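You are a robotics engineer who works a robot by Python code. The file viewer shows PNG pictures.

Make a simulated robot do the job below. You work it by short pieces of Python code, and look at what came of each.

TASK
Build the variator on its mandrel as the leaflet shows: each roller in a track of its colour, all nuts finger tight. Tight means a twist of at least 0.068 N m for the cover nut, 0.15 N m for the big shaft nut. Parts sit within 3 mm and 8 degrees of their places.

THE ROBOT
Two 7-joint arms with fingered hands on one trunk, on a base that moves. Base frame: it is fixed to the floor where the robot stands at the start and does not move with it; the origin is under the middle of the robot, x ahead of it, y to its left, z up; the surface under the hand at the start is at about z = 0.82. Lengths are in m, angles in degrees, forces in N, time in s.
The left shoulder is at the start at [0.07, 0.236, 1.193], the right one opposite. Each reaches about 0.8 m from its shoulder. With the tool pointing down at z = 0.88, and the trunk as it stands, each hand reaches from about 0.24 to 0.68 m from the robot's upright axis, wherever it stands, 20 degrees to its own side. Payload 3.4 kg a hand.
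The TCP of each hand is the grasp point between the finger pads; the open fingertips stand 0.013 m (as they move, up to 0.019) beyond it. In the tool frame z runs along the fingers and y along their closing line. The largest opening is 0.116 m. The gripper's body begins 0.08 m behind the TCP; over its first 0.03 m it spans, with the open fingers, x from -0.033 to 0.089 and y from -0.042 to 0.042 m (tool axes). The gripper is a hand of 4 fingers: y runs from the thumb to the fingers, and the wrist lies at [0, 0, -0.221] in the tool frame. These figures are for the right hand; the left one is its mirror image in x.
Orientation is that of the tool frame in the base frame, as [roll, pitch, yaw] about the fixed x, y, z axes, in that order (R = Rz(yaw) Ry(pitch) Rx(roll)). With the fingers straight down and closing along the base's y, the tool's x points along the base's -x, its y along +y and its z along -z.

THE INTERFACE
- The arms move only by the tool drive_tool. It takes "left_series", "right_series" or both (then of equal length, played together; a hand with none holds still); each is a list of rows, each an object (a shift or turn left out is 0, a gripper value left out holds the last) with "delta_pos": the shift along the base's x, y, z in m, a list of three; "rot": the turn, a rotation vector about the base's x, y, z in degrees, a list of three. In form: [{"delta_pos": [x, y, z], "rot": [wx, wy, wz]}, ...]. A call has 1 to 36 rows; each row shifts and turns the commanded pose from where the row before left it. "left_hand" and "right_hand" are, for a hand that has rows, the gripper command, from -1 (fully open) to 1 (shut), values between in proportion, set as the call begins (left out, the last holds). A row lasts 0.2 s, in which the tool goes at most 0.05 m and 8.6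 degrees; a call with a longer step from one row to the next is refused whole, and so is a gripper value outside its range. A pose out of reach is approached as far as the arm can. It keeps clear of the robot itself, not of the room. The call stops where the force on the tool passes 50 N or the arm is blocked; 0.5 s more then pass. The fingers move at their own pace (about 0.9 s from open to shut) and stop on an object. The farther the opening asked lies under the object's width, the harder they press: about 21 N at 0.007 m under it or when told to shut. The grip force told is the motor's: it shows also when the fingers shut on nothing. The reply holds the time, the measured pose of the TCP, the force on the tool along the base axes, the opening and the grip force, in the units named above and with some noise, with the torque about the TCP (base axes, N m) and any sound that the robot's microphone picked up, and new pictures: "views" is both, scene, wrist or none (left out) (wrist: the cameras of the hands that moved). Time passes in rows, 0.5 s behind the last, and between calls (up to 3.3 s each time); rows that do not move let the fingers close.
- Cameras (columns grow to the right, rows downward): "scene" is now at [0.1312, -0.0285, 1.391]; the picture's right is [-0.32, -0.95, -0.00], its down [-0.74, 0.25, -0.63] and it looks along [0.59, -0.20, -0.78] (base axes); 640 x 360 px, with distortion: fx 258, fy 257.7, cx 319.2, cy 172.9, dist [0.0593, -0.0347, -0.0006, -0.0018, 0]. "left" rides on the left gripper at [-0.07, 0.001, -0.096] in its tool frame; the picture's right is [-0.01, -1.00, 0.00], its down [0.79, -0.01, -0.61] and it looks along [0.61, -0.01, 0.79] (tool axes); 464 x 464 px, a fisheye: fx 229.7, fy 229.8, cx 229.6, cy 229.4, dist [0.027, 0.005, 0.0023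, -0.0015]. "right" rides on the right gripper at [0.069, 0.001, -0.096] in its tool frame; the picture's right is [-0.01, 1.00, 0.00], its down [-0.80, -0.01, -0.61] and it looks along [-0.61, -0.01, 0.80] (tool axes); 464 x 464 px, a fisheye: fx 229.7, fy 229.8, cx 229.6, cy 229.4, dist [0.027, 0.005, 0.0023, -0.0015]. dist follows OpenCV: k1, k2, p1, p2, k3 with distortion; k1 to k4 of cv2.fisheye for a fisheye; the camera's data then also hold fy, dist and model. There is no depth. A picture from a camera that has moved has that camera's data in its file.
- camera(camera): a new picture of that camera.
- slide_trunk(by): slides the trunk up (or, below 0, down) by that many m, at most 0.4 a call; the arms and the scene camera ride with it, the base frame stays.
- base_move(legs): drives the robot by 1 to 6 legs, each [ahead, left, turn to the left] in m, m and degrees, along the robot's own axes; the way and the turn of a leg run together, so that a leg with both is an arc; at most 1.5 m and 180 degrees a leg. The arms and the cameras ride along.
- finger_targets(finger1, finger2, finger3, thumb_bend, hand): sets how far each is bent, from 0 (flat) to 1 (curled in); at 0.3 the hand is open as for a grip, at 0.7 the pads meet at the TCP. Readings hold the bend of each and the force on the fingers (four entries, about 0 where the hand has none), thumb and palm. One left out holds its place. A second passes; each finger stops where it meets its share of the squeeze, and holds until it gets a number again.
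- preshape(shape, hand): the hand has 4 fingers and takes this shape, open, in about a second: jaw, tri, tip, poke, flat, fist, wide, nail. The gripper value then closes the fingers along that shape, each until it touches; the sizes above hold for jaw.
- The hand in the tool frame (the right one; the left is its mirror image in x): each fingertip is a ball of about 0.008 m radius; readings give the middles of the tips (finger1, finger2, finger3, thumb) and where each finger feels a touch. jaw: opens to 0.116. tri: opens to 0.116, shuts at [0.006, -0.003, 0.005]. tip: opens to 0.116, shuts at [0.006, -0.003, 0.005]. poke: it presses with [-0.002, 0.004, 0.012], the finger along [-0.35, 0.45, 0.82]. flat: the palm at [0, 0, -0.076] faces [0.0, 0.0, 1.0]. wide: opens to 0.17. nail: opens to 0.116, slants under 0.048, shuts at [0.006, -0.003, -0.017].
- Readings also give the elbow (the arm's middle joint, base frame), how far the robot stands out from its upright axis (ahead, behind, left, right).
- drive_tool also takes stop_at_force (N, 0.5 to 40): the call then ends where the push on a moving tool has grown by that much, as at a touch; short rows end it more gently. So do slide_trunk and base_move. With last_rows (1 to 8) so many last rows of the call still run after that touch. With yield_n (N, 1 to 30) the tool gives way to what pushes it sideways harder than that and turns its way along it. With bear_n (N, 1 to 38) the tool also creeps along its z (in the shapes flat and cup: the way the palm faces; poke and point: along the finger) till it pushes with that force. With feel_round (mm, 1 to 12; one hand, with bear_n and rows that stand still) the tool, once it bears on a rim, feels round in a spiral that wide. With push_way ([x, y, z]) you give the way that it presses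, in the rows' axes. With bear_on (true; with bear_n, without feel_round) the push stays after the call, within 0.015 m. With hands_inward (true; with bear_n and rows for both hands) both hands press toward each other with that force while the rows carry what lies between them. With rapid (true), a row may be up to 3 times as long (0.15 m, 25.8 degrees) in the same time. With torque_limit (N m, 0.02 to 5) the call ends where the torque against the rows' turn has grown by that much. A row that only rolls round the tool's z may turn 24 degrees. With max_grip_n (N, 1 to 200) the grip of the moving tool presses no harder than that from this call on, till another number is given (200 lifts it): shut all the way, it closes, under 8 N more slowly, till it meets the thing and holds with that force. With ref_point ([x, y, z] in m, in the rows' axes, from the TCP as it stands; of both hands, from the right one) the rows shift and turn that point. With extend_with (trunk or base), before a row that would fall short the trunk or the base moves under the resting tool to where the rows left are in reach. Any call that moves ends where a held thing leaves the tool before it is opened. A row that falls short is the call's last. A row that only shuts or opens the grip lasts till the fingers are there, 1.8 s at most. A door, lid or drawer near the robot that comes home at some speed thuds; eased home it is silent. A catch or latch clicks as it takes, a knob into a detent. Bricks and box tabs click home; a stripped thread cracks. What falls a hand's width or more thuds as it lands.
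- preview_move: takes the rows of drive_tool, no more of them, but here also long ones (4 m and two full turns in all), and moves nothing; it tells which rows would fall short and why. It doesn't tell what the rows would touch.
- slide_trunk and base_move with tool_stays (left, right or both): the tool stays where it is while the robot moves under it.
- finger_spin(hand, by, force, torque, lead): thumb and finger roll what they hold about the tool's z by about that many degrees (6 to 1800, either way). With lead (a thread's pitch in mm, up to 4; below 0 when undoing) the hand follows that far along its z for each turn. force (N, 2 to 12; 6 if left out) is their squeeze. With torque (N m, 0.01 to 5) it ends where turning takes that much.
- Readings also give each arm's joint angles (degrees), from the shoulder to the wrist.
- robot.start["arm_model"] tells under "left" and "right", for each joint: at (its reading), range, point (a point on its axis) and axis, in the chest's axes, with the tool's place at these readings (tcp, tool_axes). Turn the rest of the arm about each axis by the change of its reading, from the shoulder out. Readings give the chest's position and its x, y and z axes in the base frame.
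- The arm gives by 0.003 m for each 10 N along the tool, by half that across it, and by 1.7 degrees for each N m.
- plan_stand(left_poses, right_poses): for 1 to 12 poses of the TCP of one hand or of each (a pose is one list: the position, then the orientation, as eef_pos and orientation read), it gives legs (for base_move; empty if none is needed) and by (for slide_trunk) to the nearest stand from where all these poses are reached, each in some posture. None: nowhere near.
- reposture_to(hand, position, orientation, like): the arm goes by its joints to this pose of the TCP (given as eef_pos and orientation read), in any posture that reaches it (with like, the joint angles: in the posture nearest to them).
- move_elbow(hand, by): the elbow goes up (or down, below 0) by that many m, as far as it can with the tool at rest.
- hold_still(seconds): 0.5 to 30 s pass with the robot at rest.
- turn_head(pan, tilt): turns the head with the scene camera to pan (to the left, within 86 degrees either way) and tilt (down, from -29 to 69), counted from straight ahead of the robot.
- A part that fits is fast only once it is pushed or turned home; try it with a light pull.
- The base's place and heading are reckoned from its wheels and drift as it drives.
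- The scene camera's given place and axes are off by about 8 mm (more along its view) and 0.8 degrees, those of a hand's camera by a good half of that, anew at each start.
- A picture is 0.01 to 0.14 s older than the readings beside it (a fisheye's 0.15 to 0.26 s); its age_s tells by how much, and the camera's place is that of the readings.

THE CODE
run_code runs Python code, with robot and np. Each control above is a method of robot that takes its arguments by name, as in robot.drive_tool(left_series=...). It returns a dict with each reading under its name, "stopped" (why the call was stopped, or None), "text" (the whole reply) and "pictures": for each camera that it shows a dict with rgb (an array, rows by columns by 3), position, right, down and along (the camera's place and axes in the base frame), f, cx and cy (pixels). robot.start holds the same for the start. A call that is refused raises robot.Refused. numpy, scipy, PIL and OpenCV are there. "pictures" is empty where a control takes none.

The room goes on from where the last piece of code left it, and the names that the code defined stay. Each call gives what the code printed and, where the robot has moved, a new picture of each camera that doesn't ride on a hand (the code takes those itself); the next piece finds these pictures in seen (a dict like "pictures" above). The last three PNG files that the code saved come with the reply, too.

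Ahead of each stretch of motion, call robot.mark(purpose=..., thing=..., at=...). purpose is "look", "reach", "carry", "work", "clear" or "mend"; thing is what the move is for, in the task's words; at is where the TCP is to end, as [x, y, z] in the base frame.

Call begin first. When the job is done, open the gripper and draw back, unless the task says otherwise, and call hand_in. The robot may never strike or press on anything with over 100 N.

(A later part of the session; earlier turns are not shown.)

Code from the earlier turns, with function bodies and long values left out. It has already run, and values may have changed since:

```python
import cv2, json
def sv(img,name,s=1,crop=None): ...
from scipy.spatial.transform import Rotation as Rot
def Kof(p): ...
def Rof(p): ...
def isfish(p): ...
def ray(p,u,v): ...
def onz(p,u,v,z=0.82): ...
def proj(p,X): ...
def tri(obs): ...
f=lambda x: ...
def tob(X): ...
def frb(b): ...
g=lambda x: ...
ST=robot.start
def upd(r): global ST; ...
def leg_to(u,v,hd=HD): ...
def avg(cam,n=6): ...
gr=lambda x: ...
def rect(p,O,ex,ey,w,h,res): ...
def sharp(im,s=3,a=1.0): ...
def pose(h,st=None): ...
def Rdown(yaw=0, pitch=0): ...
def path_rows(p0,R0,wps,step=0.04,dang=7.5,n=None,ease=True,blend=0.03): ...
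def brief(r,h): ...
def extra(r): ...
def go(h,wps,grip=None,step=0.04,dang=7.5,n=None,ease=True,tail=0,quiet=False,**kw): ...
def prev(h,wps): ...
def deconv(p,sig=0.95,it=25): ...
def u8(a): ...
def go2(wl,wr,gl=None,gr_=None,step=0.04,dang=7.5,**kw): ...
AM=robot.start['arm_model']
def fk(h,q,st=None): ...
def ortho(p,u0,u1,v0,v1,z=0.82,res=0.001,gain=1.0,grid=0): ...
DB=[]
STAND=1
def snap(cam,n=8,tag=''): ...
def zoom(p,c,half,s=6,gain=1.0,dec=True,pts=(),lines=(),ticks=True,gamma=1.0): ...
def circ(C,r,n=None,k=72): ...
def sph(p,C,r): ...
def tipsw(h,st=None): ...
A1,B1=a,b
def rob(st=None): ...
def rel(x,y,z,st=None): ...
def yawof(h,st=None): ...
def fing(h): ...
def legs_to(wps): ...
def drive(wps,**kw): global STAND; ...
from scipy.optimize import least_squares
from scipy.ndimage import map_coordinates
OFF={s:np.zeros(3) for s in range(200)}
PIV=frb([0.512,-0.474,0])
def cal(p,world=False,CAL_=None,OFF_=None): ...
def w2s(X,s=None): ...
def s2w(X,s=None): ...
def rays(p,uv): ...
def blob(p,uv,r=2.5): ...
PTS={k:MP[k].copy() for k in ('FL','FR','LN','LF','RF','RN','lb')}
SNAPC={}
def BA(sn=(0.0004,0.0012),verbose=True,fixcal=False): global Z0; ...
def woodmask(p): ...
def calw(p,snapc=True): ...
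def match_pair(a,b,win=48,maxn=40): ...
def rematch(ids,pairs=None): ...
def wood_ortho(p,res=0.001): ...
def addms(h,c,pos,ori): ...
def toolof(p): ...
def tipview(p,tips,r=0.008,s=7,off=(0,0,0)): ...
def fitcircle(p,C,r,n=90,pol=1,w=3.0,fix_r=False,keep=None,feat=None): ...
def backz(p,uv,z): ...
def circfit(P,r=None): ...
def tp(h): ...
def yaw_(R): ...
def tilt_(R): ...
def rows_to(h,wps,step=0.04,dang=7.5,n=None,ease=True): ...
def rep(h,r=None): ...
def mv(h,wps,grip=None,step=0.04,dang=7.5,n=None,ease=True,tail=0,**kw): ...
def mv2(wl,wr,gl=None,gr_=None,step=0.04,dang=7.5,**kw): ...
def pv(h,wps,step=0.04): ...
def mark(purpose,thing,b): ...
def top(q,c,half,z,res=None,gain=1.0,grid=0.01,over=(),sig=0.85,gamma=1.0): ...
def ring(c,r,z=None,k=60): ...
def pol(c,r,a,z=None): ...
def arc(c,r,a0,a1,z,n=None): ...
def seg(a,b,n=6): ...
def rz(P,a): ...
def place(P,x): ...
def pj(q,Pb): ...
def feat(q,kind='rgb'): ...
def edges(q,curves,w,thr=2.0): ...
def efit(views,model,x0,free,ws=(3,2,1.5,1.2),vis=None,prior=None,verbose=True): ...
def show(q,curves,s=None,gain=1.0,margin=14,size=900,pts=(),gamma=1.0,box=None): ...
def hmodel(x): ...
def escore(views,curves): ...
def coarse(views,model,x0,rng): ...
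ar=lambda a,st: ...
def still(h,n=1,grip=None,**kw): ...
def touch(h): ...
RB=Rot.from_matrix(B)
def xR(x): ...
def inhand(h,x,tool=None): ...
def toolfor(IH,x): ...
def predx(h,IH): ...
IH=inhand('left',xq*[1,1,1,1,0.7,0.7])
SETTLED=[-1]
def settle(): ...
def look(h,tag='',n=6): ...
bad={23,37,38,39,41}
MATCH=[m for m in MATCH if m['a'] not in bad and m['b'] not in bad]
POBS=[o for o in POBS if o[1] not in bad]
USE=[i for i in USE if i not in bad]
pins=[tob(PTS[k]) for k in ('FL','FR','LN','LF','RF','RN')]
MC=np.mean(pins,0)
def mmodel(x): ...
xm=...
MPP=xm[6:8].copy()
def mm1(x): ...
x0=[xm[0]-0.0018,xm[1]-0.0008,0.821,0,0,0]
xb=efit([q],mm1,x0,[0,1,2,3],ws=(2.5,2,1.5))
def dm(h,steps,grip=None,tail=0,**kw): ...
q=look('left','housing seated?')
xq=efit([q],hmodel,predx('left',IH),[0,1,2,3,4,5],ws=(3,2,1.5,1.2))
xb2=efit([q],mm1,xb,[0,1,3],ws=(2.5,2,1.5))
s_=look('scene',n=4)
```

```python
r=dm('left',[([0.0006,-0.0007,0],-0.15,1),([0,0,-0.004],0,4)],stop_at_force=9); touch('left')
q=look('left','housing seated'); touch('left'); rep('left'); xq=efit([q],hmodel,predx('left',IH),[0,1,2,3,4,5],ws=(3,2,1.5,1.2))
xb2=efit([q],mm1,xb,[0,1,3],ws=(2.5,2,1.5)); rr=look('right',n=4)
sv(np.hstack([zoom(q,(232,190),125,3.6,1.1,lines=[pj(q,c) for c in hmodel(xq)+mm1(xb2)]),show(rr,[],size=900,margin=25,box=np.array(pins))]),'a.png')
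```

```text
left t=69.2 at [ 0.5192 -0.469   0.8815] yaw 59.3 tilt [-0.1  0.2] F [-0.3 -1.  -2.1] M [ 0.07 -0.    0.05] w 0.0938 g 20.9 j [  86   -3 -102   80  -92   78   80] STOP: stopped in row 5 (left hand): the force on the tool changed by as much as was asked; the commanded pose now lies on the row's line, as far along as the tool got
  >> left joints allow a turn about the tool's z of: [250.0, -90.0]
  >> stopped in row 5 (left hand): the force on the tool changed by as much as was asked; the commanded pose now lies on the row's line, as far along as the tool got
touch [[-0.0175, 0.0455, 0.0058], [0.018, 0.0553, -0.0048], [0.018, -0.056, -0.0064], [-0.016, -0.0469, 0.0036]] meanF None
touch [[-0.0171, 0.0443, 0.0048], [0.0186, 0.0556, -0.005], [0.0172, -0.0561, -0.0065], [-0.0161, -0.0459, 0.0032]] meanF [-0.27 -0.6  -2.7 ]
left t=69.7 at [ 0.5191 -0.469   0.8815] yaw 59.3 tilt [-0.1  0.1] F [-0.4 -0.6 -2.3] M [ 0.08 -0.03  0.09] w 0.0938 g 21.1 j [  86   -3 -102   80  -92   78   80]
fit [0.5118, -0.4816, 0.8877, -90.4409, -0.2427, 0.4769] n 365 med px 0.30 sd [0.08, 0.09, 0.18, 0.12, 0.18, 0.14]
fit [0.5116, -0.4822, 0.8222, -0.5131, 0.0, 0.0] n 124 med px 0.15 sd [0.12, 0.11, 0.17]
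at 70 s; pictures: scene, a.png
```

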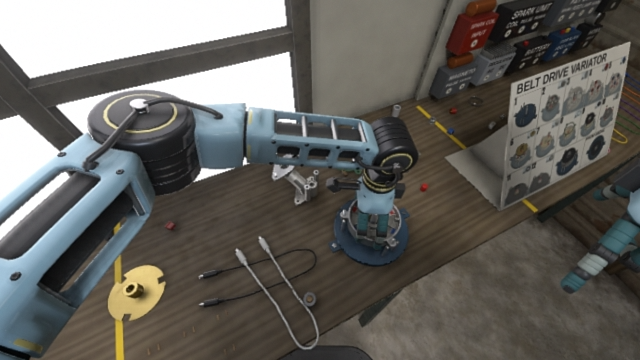

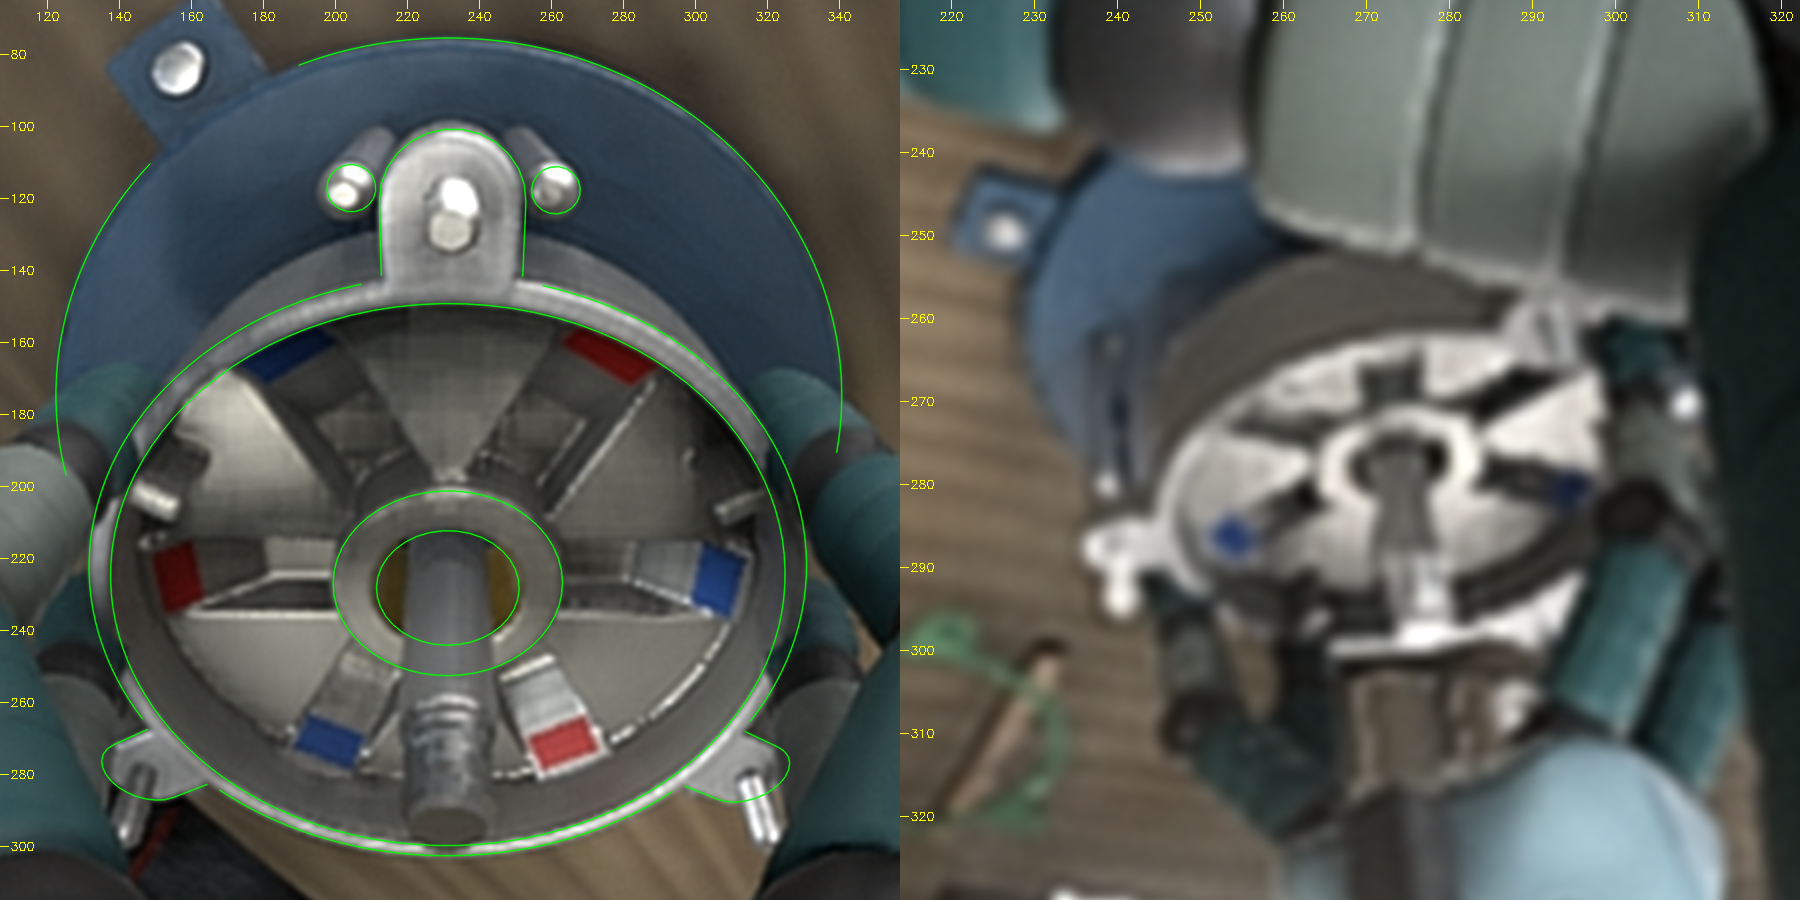

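```python
def cm(x): return [place(arc((0,0),x[6],0,360,x[7],40),x),place(arc((0,0),x[8],0,360,x[9],24),x)]
vs=[calw(DB[i]) for i in (11,12,13,14,22,3)]
x1=coarse(vs,lambda x:cm(x)[:1],[MC[0],MC[1],0.821,0,0,0,0.018,0.024,0.005,0.098],{6:ar(0.003,0.0005),7:ar(0.005,0.001)})
xc=efit(vs,lambda x:cm(x)[:1],x1,[6,7],ws=(1.5,1.2))
sv(np.hstack([show(v,cm(xc),size=450,margin=8) for v in vs[1:5]]),'a.png')
def hb(x): return [place(arc((0,0),0.0555,120,240,x[6],60),x)]
sv(np.hstack([show(calw(DB[i]),[ring([0.7533,-0.1662,0.8206],0.0555),ring([0.7533,-0.1662,0.8600],0.0555)],size=600) for i in (17,13,22)]),'b.png')
```

```text
Traceback (most recent call last):
  File "code55", line 4, in <module>
    x1=coarse(vs,lambda x:cm(x)[:1],[MC[0],MC[1],0.821,0,0,0,0.018,0.024,0.005,0.098],{6:ar(0.003,0.0005),7:ar(0.005,0.001)})
  File "code38", line 16, in coarse
    x=np.array(x0,float); x[idx]+=d; s=escore(views,model(x))
                                       ~~~~~~^^^^^^^^^^^^^^^^
  File "code38", line 7, in escore
    im=np.sqrt(p['rgbf']+8)*10; im=cv2.GaussianBlur(im,(0,0),0.6); p['grad']=(cv2.Sobel(im,cv2.CV_32F,1,0)/8,cv2.Sobel(im,cv2.CV_32F,0,1)/8)
               ~^^^^^^^^
KeyError: 'rgbf'
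at 70 s; pictures: none, as the robot has not moved
```

```python
for p in DB:
    if 'rgbf' not in p: p['rgbf']=p['rgb'].astype(np.float32)
x1=coarse(vs,lambda x:cm(x)[:1],[MC[0],MC[1],0.821,0,0,0,0.018,0.024,0.005,0.098],{6:ar(0.003,0.0005),7:ar(0.005,0.001)})
xc=efit(vs,lambda x:cm(x)[:1],x1,[6,7],ws=(1.5,1.2))
sv(np.hstack([show(v,cm(xc),size=450,margin=8) for v in vs[1:5]]),'a.png')
sv(np.hstack([show(calw(DB[i]),[ring([0.7533,-0.1662,0.8206],0.0555),ring([0.7533,-0.1662,0.8600],0.0555)],size=600) for i in (17,13,22)]),'b.png')
```

```text
fit [0.5142, -0.4809, 0.821, 0.0, 0.0, 0.0, 0.0163, 0.0192, 0.005, 0.098] n 180 med px 0.31 sd [0.4, 0.86]
at 70 s; pictures: a.png, b.png
```

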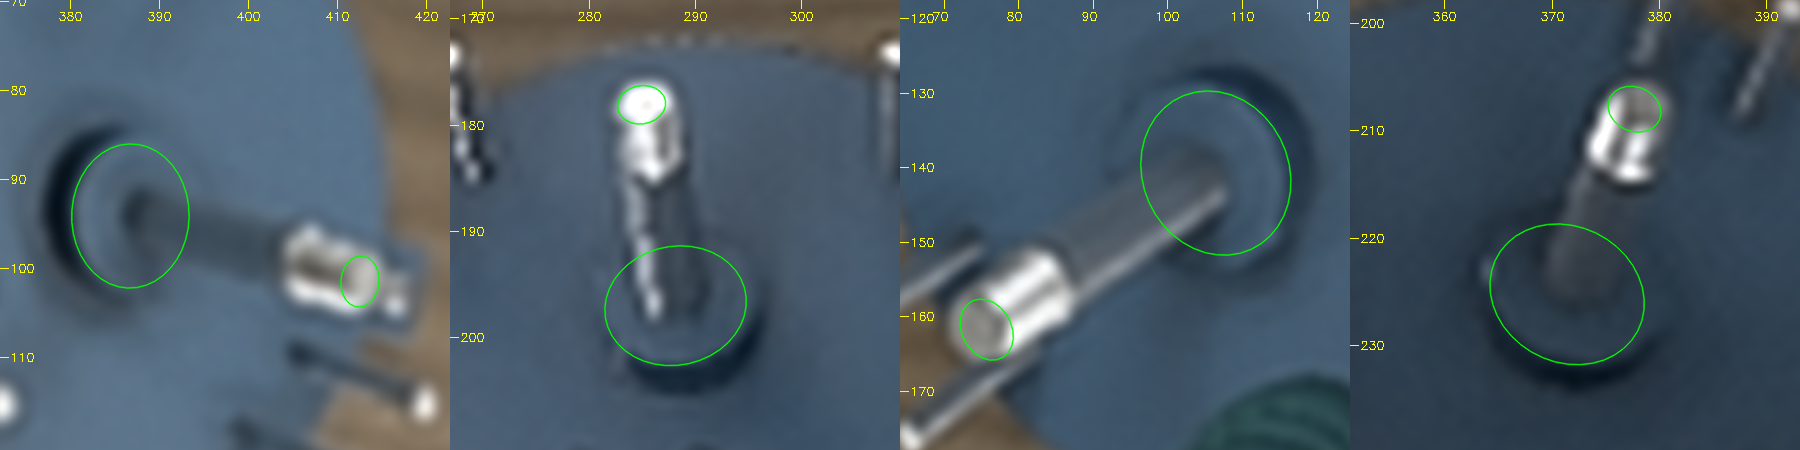

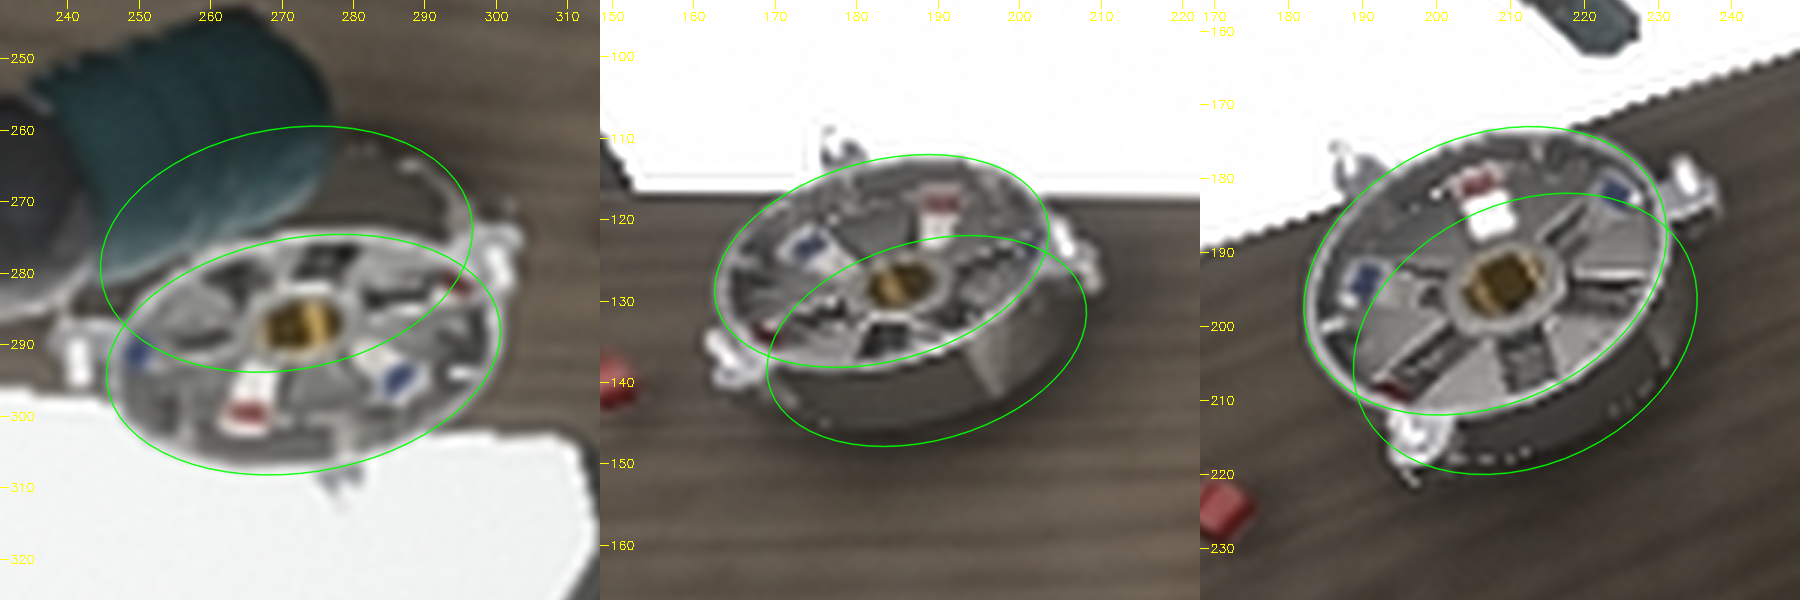

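```python
mark('clear','variator housing',[0.52,-0.469,0.96])
r=still('left',2,grip=-0.55); fing('left')
r=dm('left',[([0,0,0.02],0,1),([0,0,0.06],0,2)])
q=look('left','housing released'); s_=look('scene',n=4)
xq2=efit([q],hmodel,[0.5122,-0.4816,0.887,-90.3,0,0],[0,1,2,3,4,5],ws=(3,2,1.5,1.2)); xb3=efit([q],mm1,xb,[0,1,3],ws=(2.5,2,1.5))
sv(np.hstack([show(q,hmodel(xq2)+mm1(xb3),size=900),show(s_,[],size=900,margin=25,box=np.array(pins))]),'a.png')
def fkc(h,q):
    p,R,pts=fk(h,q); return p,R,pts
def ik_all(h,stand,trunk,b,R,seeds=40):
    """postures (joint angles, bench points of shoulder/elbow/wrist) that reach a bench pose from a stand"""
    u,v,hb=stand; Rs=Rot.from_euler('z',hb,degrees=True); c=np.array([u,v,trunk]); p=Rs.inv().apply(np.asarray(b)-c); Rt=(Rs.inv()*RB*R).as_matrix()
    rng=np.array(AM[h]['range']); rs=np.random.RandomState(1); out=[]
    for k in range(seeds):
        q0=rng[:,0]+(0.1+0.8*rs.rand(7))*(rng[:,1]-rng[:,0])
        def res(q):
            P,Q,_=fk(h,q); return np.r_[(P-p)*100,Rot.from_matrix(Q@Rt.T).as_rotvec()*20,(q-q0)*1e-4]
        s=least_squares(res,q0,bounds=(rng[:,0]+3,rng[:,1]-3),max_nfev=40)
        if np.linalg.norm(s.fun[:6])<0.2:
            pts=fk(h,s.x)[2]; out.append((s.x,Rs.apply(pts[[1,3,5]])+c))
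    return out
def segdist(a,b,P):
    t=np.clip((P-a)@(b-a)/((b-a)@(b-a)),0,1); return np.linalg.norm(P-a-np.outer(t,b-a),axis=1).min()
LEAF=np.array([[0.415+0.14*t,v,0.82+0.28*t] for t in np.linspace(0,1,15) for v in np.linspace(-0.80,-1.24,23)])
def clear(pts): return min(segdist(pts[0],pts[1],LEAF)-0.065,segdist(pts[1],pts[2],LEAF)-0.05)
for nm,b,R in (('sleeve',[0.822,-0.78,0.85],Rdown(180)),('red',[0.752,-0.96,0.835],Rdown(170)),('mand90',[0.514,-0.481,0.93],Rdown(90)),('mand180',[0.514,-0.481,0.93],Rdown(180))):
    o=ik_all('left',(0.20,-0.83,-20),1.195,b,R,14); print(nm)
    for qj,pts in sorted(o,key=lambda t:t[1][1][2]): print('  ',np.round(qj).astype(int),np.round(pts[1],3),'leaflet clear %.3f'%clear(pts))
```

```text
left t=71.1 at [ 0.5195 -0.468   0.8813] yaw 59.3 tilt [-0. -0.] F [-0.2 -0.5  0.1] M [ 0.01  0.02 -0.01] w 0.1278 g 0.1 j [  86   -3 -102   80  -93   78   79]
  >> left joints allow a turn about the tool's z of: [250.0, -90.0]
left wide w 0.1278 bend [0.21, 0.22, 0.21, 0.26] tips [[-0.0196, 0.074, 0.0004], [0.0197, 0.0741, 0.0002], [0.019, -0.0756, 0.0005], [-0.019, -0.0748, 0.0002]] ff [0.1, 0.0, 0.0, 0.1, 0.1, 0.1]
left t=72.4 at [ 0.5199 -0.4673  0.9571] yaw 59.2 tilt [-0.1 -0.1] F [-0.5  1.   0.3] M [ 0.03 -0.03 -0.02] w 0.1275 g 0.1 j [ 93  -1 -95  84 -87  85  80]
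  >> left joints allow a turn about the tool's z of: [250.0, -90.0]
fit [0.5126, -0.482, 0.8858, -90.3214, 0.1628, 0.37] n 391 med px 0.17 sd [0.09, 0.11, 0.28, 0.16, 0.31, 0.27]
fit [0.5123, -0.4823, 0.8222, -0.4372, 0.0, 0.0] n 135 med px 0.16 sd [0.16, 0.17, 0.25]
sleeve
   [  42   13  -14   66   19 -106  -62] [ 0.552 -0.65   1.016] leaflet clear 0.088
   [  46  -16   29   66  -32 -103  -89] [ 0.521 -0.759  1.028] leaflet clear -0.023
   [ 49 -20  37  66 140 100  87] [ 0.519 -0.776  1.04 ] leaflet clear -0.040
   [  50   27  -40   66 -134   98  130] [ 0.577 -0.6    1.051] leaflet clear 0.129
   [ 61  34 -63  66  65 -89 -44] [ 0.594 -0.579  1.09 ] leaflet clear 0.142
   [ 66  36 -73  66  72 -85 -42] [ 0.6   -0.575  1.108] leaflet clear 0.146
   [  89   35 -112   66   99  -69  -41] [ 0.615 -0.583  1.178] leaflet clear 0.152
   [103 -20 143  66  53  55  82] [ 0.564 -0.792  1.233] leaflet clear 0.067
   [103 -19 144  66  51  54  83] [ 0.565 -0.79   1.235] leaflet clear 0.069
red
   [  45  -18   -6   53   -8 -100  -65] [ 0.507 -0.78   1.032] leaflet clear -0.042
   [  45  -19   -3   53  -12 -100  -66] [ 0.503 -0.786  1.033] leaflet clear -0.045
   [ 62   6 -64  53  54 -89 -40] [ 0.579 -0.71   1.076] leaflet clear 0.027
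   [ 65   8 -71  53  62 -87 -38] [ 0.586 -0.706  1.088] leaflet clear 0.030
   [  67    8  -74   53 -115   85  142] [ 0.589 -0.705  1.094] leaflet clear 0.031
   [  80    9 -101   53   89  -74  -35] [ 0.603 -0.708  1.14 ] leaflet clear 0.041
mand90
mand180
at 73 s; pictures: scene, a.png
```

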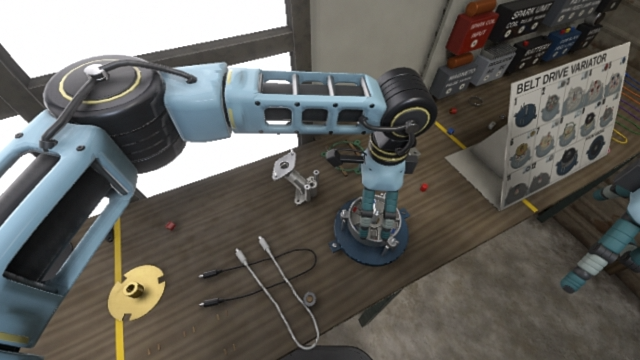

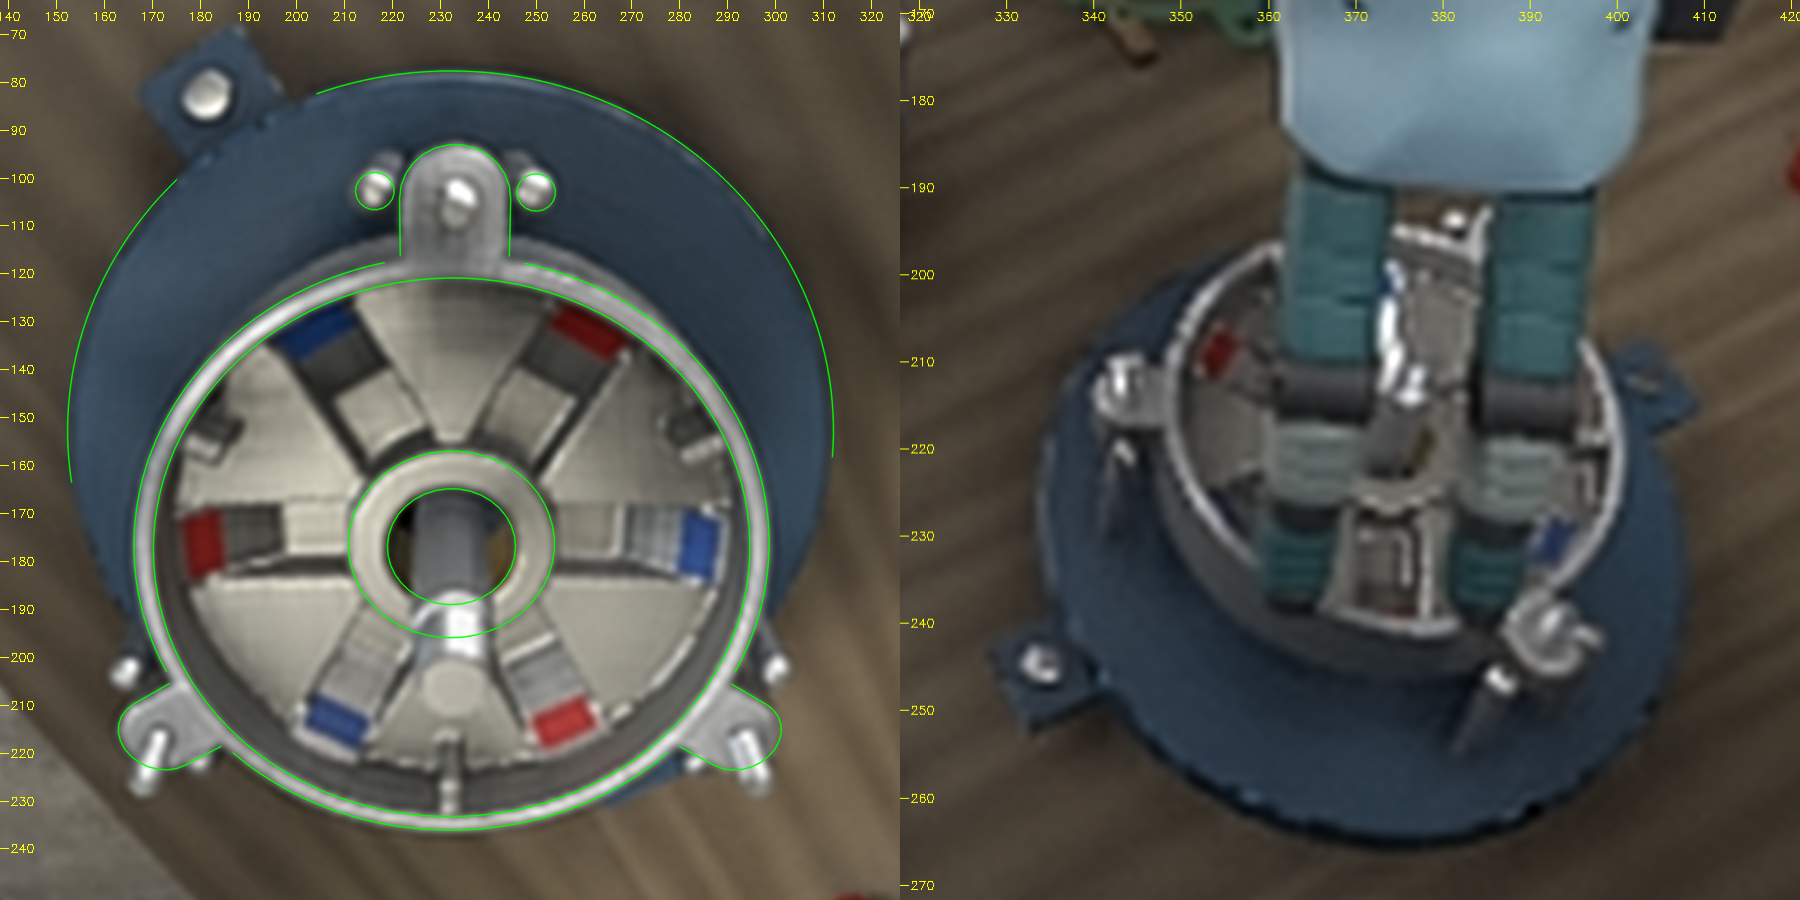

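```python
def fkfast(h,q):
    m=AMF[h]; R=np.eye(3); t=np.zeros(3); pts=np.zeros((7,3)); ax=np.zeros((7,3))
    for i in range(7):
        p=m[1][i]; pts[i]=R@p+t; ax[i]=R@m[0][i]; Ri=cv2.Rodrigues(m[0][i]*np.radians(q[i]-m[2][i]))[0]; t=t+R@(p-Ri@p); R=R@Ri
    return R@m[3]+t,R@m[4],pts,ax
AMF={h:(np.array(AM[h]['axis'])/np.linalg.norm(AM[h]['axis'],axis=1)[:,None],np.array(AM[h]['point']),np.array(AM[h]['at']),np.array(AM[h]['tcp']),np.array(AM[h]['tool_axes']).T) for h in AM}
def ik(h,stand,trunk,b,R,q0,ez=None,it=60):
    """damped IK near q0; ez: wished elbow height over the shoulder"""
    u,v,hb=stand; Rs=Rot.from_euler('z',hb,degrees=True); c=np.array([u,v,trunk]); p=Rs.inv().apply(np.asarray(b)-c); Rt=(Rs.inv()*RB*R).as_matrix(); q=np.array(q0,float)
    for k in range(it):
        P,Q,pts,ax=fkfast(h,q); e=np.r_[p-P,0.25*cv2.Rodrigues(Rt@Q.T)[0].ravel()]; J=np.vstack([np.cross(ax,P-pts).T,0.25*ax.T])
        if ez is not None:
            je=np.cross(ax,pts[3]-pts)[:,2]*(np.arange(7)<3); J=np.vstack([J,0.05*je]); e=np.r_[e,0.05*(ez-pts[3,2])]
        dq=np.degrees(np.linalg.solve(J.T@J+2e-5*np.eye(7),J.T@e)); q+=dq*min(1,15/max(np.abs(dq).max(),1e-9))
        if np.abs(dq).max()<0.05: break
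    rng=np.array(AM[h]['range']); marg=np.minimum(q-rng[:,0],rng[:,1]-q)
    return q,np.linalg.norm(e[:6]),marg.min(),Rs.apply(pts[[1,3,5]])+c
def baseclear(st,legs=((0.425,-0.53),(0.425,0.56),(0.425,0.99))):
    u,v,hb=st; out=[]
    for L in legs:
        d=rz([L[0]-u,L[1]-v,0],-hb)[:2]; d=np.abs(d-[-0.02,0])-[0.11,0.105]; out.append(np.linalg.norm(np.maximum(d,0))-0.12-0.027)
    return min(out)
QL=[88,35,-100,80,-90,75,100]
tasks=(('sleeve',[0.804,-0.78,0.85],180),('red',[0.74,-0.96,0.835],165),('blue',[0.67,-0.88,0.835],170),('m_hi',[0.514,-0.481,0.98],150),('m_lo',[0.514,-0.481,0.88],150))
for st in ((0.18,-0.91,-15),(0.17,-0.88,-15),(0.19,-0.93,-8),(0.16,-0.86,-20),(0.2,-0.95,-15),(0.15,-0.83,-25)):
  for tr in (1.195,1.26):
    o=[]
    for nm,b,yw in tasks:
        qj,er,mg,pts=ik('left',st,tr,b,Rdown(yw),QL,ez=0.02); o.append('%s e%.3f m%d j4=%d c%.3f'%(nm,er,mg,qj[3],clear(pts)))
    print(st,tr,'base %.3f'%baseclear(st),' | '.join(o))
```

```text
(0.18, -0.91, -15) 1.195 base 0.182 sleeve e0.000 m12 j4=64 c0.113 | red e0.000 m8 j4=61 c0.046 | blue e0.000 m17 j4=95 c0.031 | m_hi e0.000 m14 j4=129 c0.219 | m_lo e0.000 m18 j4=125 c0.219
(0.18, -0.91, -15) 1.26 base 0.182 sleeve e0.000 m-30 j4=55 c0.102 | red e0.000 m-31 j4=50 c0.051 | blue e0.000 m3 j4=88 c0.041 | m_hi e0.000 m16 j4=127 c0.248 | m_lo e0.000 m24 j4=119 c0.248
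(0.17, -0.88, -15) 1.195 base 0.159 sleeve e0.000 m6 j4=57 c0.108 | red e0.000 m-11 j4=49 c0.031 | blue e0.000 m18 j4=89 c0.029 | m_hi e0.000 m11 j4=132 c0.239 | m_lo e0.000 m15 j4=128 c0.239
(0.17, -0.88, -15) 1.26 base 0.159 sleeve e0.000 m-32 j4=46 c0.090 | red e0.000 m-33 j4=34 c0.026 | blue e0.000 m1 j4=81 c0.037 | m_hi e0.000 m12 j4=131 c0.266 | m_lo e0.000 m21 j4=122 c0.266
(0.19, -0.93, -8) 1.195 base 0.188 sleeve e0.000 m7 j4=57 c0.097 | red e0.000 m3 j4=56 c0.037 | blue e0.000 m21 j4=92 c0.024 | m_hi e0.000 m18 j4=125 c0.231 | m_lo e0.000 m21 j4=122 c0.231
(0.19, -0.93, -8) 1.26 base 0.188 sleeve e0.000 m-32 j4=46 c0.085 | red e0.000 m-32 j4=44 c0.039 | blue e0.000 m3 j4=84 c0.035 | m_hi e0.000 m19 j4=124 c0.259 | m_lo e0.000 m27 j4=116 c0.259
(0.16, -0.86, -20) 1.195 base 0.152 sleeve e0.000 m8 j4=60 c0.116 | red e0.000 m-8 j4=50 c0.035 | blue e0.000 m16 j4=90 c0.033 | m_hi e0.000 m9 j4=134 c0.236 | m_lo e0.000 m12 j4=131 c0.236
(0.16, -0.86, -20) 1.26 base 0.152 sleeve e0.000 m-33 j4=50 c0.098 | red e0.000 m-33 j4=36 c0.030 | blue e0.000 m1 j4=82 c0.039 | m_hi e0.000 m10 j4=133 c0.264 | m_lo e0.000 m18 j4=125 c0.264
(0.2, -0.95, -15) 1.195 base 0.212 sleeve e0.000 m15 j4=74 c0.116 | red e0.000 m17 j4=76 c0.060 | blue e0.000 m15 j4=105 c0.034 | m_hi e0.000 m10 j4=125 c0.189 | m_lo e0.000 m15 j4=121 c0.189
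(0.2, -0.95, -15) 1.26 base 0.212 sleeve e0.000 m-10 j4=66 c0.123 | red e0.000 m-11 j4=67 c0.079 | blue e0.000 m4 j4=97 c0.046 | m_hi e0.000 m12 j4=123 c0.221 | m_lo e0.000 m23 j4=115 c0.221
(0.15, -0.83, -25) 1.195 base 0.138 sleeve e0.000 m9 j4=61 c0.123 | red e0.000 m-16 j4=47 c0.033 | blue e0.000 m14 j4=89 c0.036 | m_hi e0.000 m5 j4=138 c0.239 | m_lo e0.000 m9 j4=134 c0.239
(0.15, -0.83, -25) 1.26 base 0.138 sleeve e0.000 m-33 j4=51 c0.103 | red e0.001 m-33 j4=32 c0.026 | blue e0.000 m0 j4=81 c0.041 | m_hi e0.000 m6 j4=137 c0.266 | m_lo e0.000 m15 j4=128 c0.266
at 73 s; pictures: none, as the robot has not moved
```

```python
def relb(x,y,z,st=None):
    u,v,hb=st or rob(); return rz([x,y,0],hb)+[u,v,z]
mark('reach','sleeve',[0.70,-0.72,1.03])
r=upd(robot.finger_targets(finger1=0.1,finger2=0.53,finger3=0.53,thumb_bend=0.1,hand='left'))
wl=[([0.56,-0.36,1.02],Rdown(90)),(relb(0.436,0.335,1.04),Rdown(167))]
pv('left',wl); r=mv('left',wl); fing('left'); print(tob(ST['left_elbow']))
r=drive([(0.135,-0.36,-20),(0.135,-0.70,-15),(0.19,-0.94,-15)])
settle(); S7=snap('scene',4); A7=snap('left'); print(tob(ST['left_elbow']))
sv(S7['rgb'],'a.png',2.5); sv(A7['rgb'][::-1,::-1],'b.png',2.2)
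```

```text
preview left : every row is in reach
left t=78.8 at [ 0.7516 -0.0839  1.0436] yaw 167.1 tilt [-0.2  0.1] F [-0.2  0.6  0.5] M [ 0.01 -0.02  0.  ] w 0.1536 g 0.1 j [104  73 -93 107 -83  99 137]
  >> left joints allow a turn about the tool's z of: [310.0, -30.0]
left fingers w 0.1536 bend [0.09, 0.53, 0.53, 0.14] tips [[-0.0193, 0.084, -0.0048], [0.0184, 0.0336, 0.0047], [0.0186, -0.0327, 0.005], [-0.0188, -0.0838, -0.0042]] ff [0.0, 0.1, 0.0, 0.0, 0.1, 0.0]
[0.5781 0.1704 1.222 ]
legs [[-0.005, -0.182, 5.9], [0.102, -0.324, 5.0], [0.115, -0.218, 0.0]] now [  0.1863  -0.9481 -15.6   ] stand 3 STOP None
left [ 0.7025 -0.7315  1.0444] yaw 177.9 w 0.1536
right [ 0.3544 -1.3646  1.0607] yaw 30.5 w 0.0099
[ 0.4822 -0.5258  1.2198]
at 85 s; pictures: scene, a.png, b.png
```

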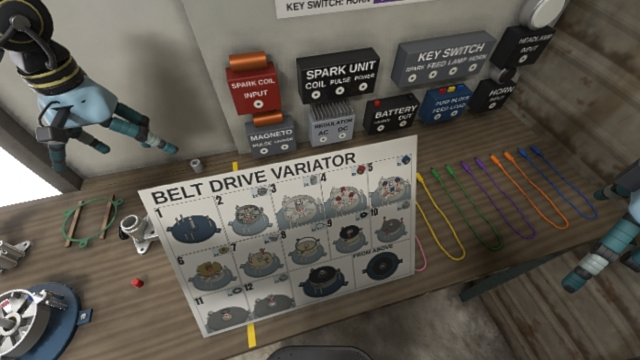

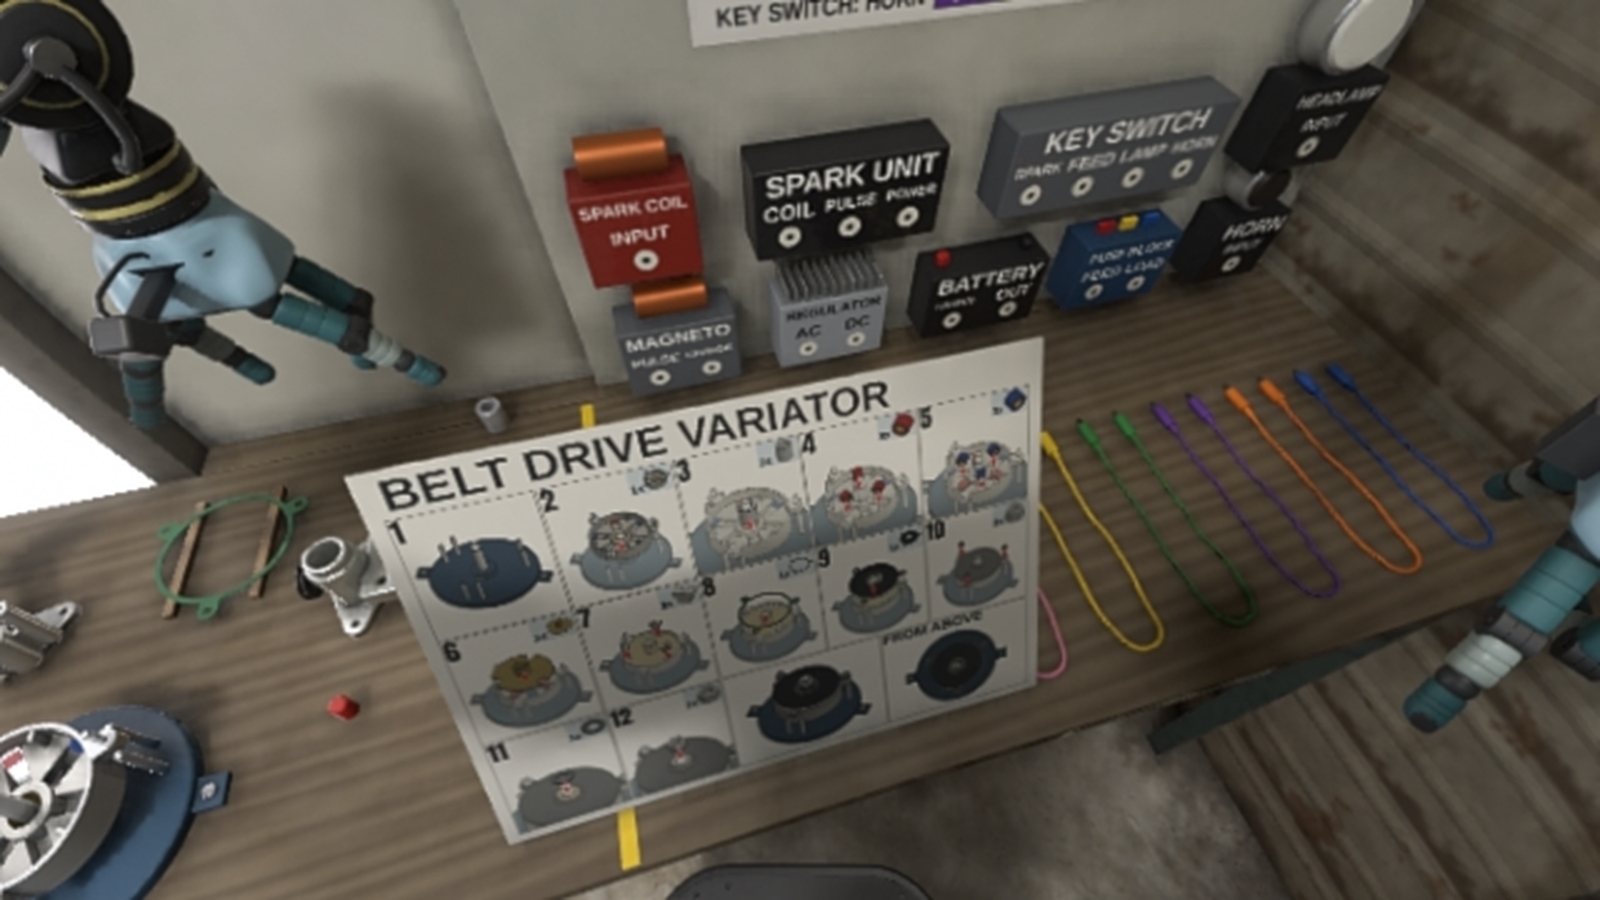

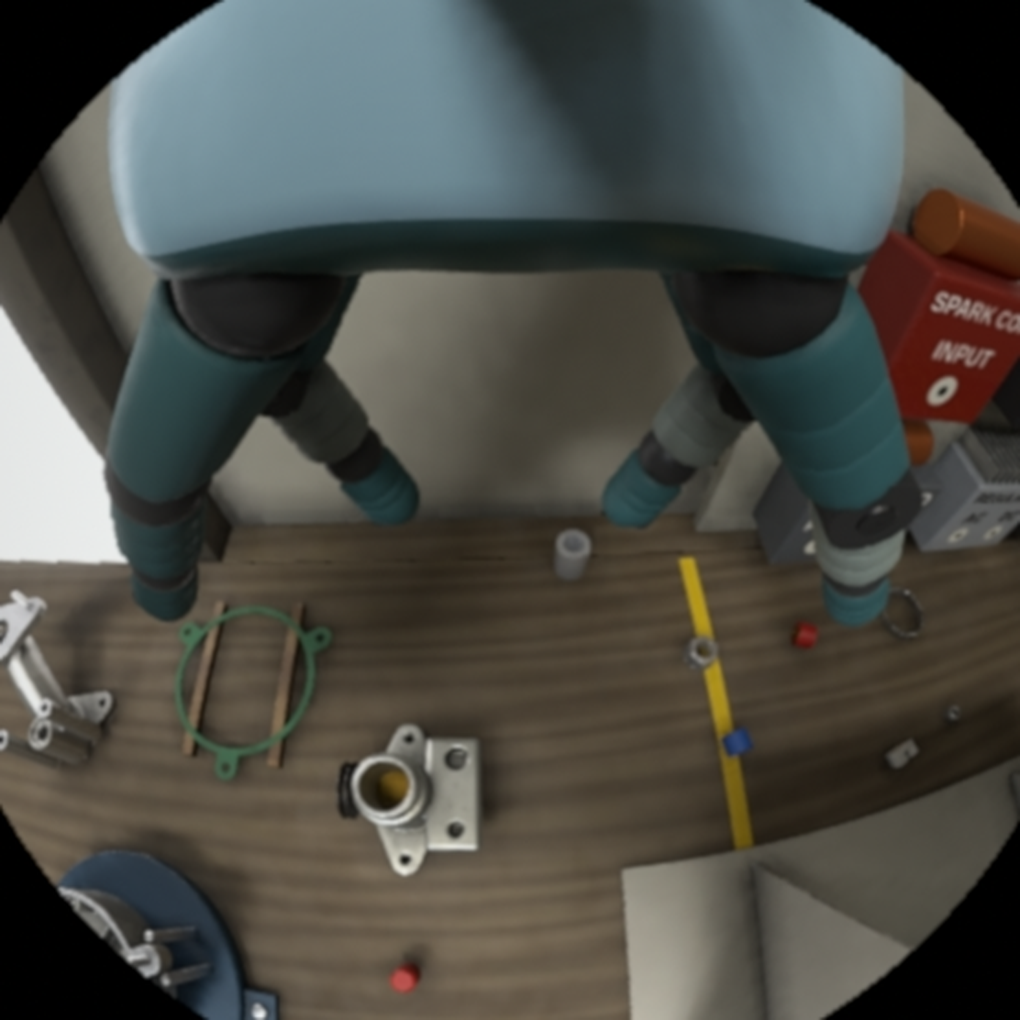

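```python
V0,V1=-1500,1100
def wood2(p,world=None):
    w=wood_ortho(p)
    return w
MOS={'bp':np.zeros((425,V1-V0),np.float32),'w':np.zeros((425,V1-V0),np.float32)}
def addmos(p):
    w=wood_ortho(p)
    if w is None: return
    H,W=w['bp'].shape; c=tob(w['q']['position']); uu=0.395+np.arange(H)[:,None]*0.001; vv=(w['v0']+np.arange(W))[None]*0.001
    d2=(uu-c[0])**2+(vv-c[1])**2+(c[2]-0.82)**2; wt=(w['m']*(c[2]-0.82)**2/d2**3*(2.0 if p['cam']=='scene' else 1)).astype(np.float32); a=w['v0']-V0; lo=max(0,-a); hi=min(W,V1-V0-a); H=min(H,425)
    MOS['bp'][:H,a+lo:a+hi]+=(w['bp']*wt)[:H,lo:hi]; MOS['w'][:H,a+lo:a+hi]+=wt[:H,lo:hi]
for i in USE: addmos(DB[i])
def mosaic(): return (MOS['bp']/np.maximum(MOS['w'],1e-6)).astype(np.float32),(MOS['w']>1e-3).astype(np.float32)
def localize(ps,rng=30,angs=np.arange(-1.5,1.51,0.25),verbose=True):
    """sets OFF of the pictures' stand from the wood grain"""
    s=ps[0]['stand']; MB,MM=mosaic(); piv=tob(PIV)
    def samples():
        out=[]
        for p in ps:
            w=wood_ortho(p)
            if w is None: continue
            iu,iv=np.nonzero(w['m'][::2,::2]>0.5); iu*=2; iv*=2; out.append(np.c_[0.395+iu*0.001,(w['v0']+iv)*0.001,w['bp'][iu,iv]])
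        return np.concatenate(out)
    def apply(du,dv,a,c):
        # extra motion about the bench point c
        o=OFF[s]; Rz=Rot.from_rotvec([0,0,a]).as_matrix(); cw=frb([c[0],c[1],0]); pw=PIV+[o[0],o[1],0]; n=Rz@(pw-cw)+cw+frb([du,dv,0]); OFF[s]=np.array([n[0]-PIV[0],n[1]-PIV[1],o[2]+a])
    def smp(im,P): return map_coordinates(im,[(P[:,0]-0.395)*1000,P[:,1]*1000-V0],order=1,mode='constant')
    if rng:
        Sx=samples(); c=Sx[:,:2].mean(0); best=(-1,)
        for a in angs:
            P=rz(np.c_[Sx[:,:2]-c,np.zeros(len(Sx))],a)[:,:2]+c; iu=np.round((P[:,0]-0.395)*1000).astype(int); iv=np.round(P[:,1]*1000-V0).astype(int); ok=(iu>=0)&(iu<425)&(iv>=rng)&(iv<V1-V0-rng)
            j0,j1=iv[ok].min(),iv[ok].max()+1; T=np.zeros((425,j1-j0),np.float32); Tm=T.copy(); T[iu[ok],iv[ok]-j0]=Sx[ok,2]; Tm[iu[ok],iv[ok]-j0]=1
            pad=lambda im:np.pad(im,((rng,rng),(0,0)))[:,j0-rng:j1+rng]
            cc=cv2.matchTemplate(pad(MB*MM),T,cv2.TM_CCORR)/np.sqrt(cv2.matchTemplate(pad(MB*MB*MM),Tm,cv2.TM_CCORR)*cv2.matchTemplate(pad(MM),T*T,cv2.TM_CCORR)+1e-12)
            k=np.unravel_index(cc.argmax(),cc.shape)
            if cc.max()>best[0]: best=(cc.max(),(k[0]-rng)*0.001,(k[1]-rng)*0.001,a)
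        apply(best[1],best[2],np.radians(best[3]),c)
        if verbose: print('coarse',np.round(best,4))
    Sx=samples(); c=Sx[:,:2].mean(0); ok=smp(MM,Sx)>0.99; Sx=Sx[ok]; D=np.c_[Sx[:,:2]-c,np.zeros(len(Sx))]
    def res(x):
        P=rz(D,x[2])[:,:2]+c+x[:2]*0.001; return (smp(MB,P)*x[3]-Sx[:,2])*(smp(MM,P)>0.99)
    sol=least_squares(res,[0,0,0,1.0],diff_step=None,x_scale=[1,1,0.2,0.3],loss='soft_l1',f_scale=0.015,jac=lambda x:np.stack([(res(x+e)-res(x-e))/(2*e.sum()) for e in np.diag([0.3,0.5,0.05,0.01])],1))
    apply(sol.x[0]*0.001,sol.x[1]*0.001,np.radians(sol.x[2]),c)
    if verbose: print('stand',s,'fine',np.round(sol.x,2),'n',len(Sx),'resid %.2f'%(sol.fun.std()/Sx[:,2].std()),'OFF mm/deg',np.round(tob([*OFF[s][:2],0])[:2]*1e3,1),np.round(np.degrees(OFF[s][2]),2))
OFF[3]=OFF[2].copy(); localize([S7,A7])
qa=calw(A7)
sv(np.vstack([ortho(deconv(qa),0.6,0.88,-1.15,-0.47,res=0.0004,grid=0.05,gain=1.3),ortho(deconv(calw(B1)),0.6,0.88,-1.15,-0.47,res=0.0004,grid=0.05)]),'a.png')
```

```text
coarse [0.9138 0.003  0.014  0.    ]
stand 3 fine [ 0.28 -0.13 -0.07  1.05] n 31747 resid 0.37 OFF mm/deg [-2.6  5.4] -0.46
at 85 s; pictures: a.png
```

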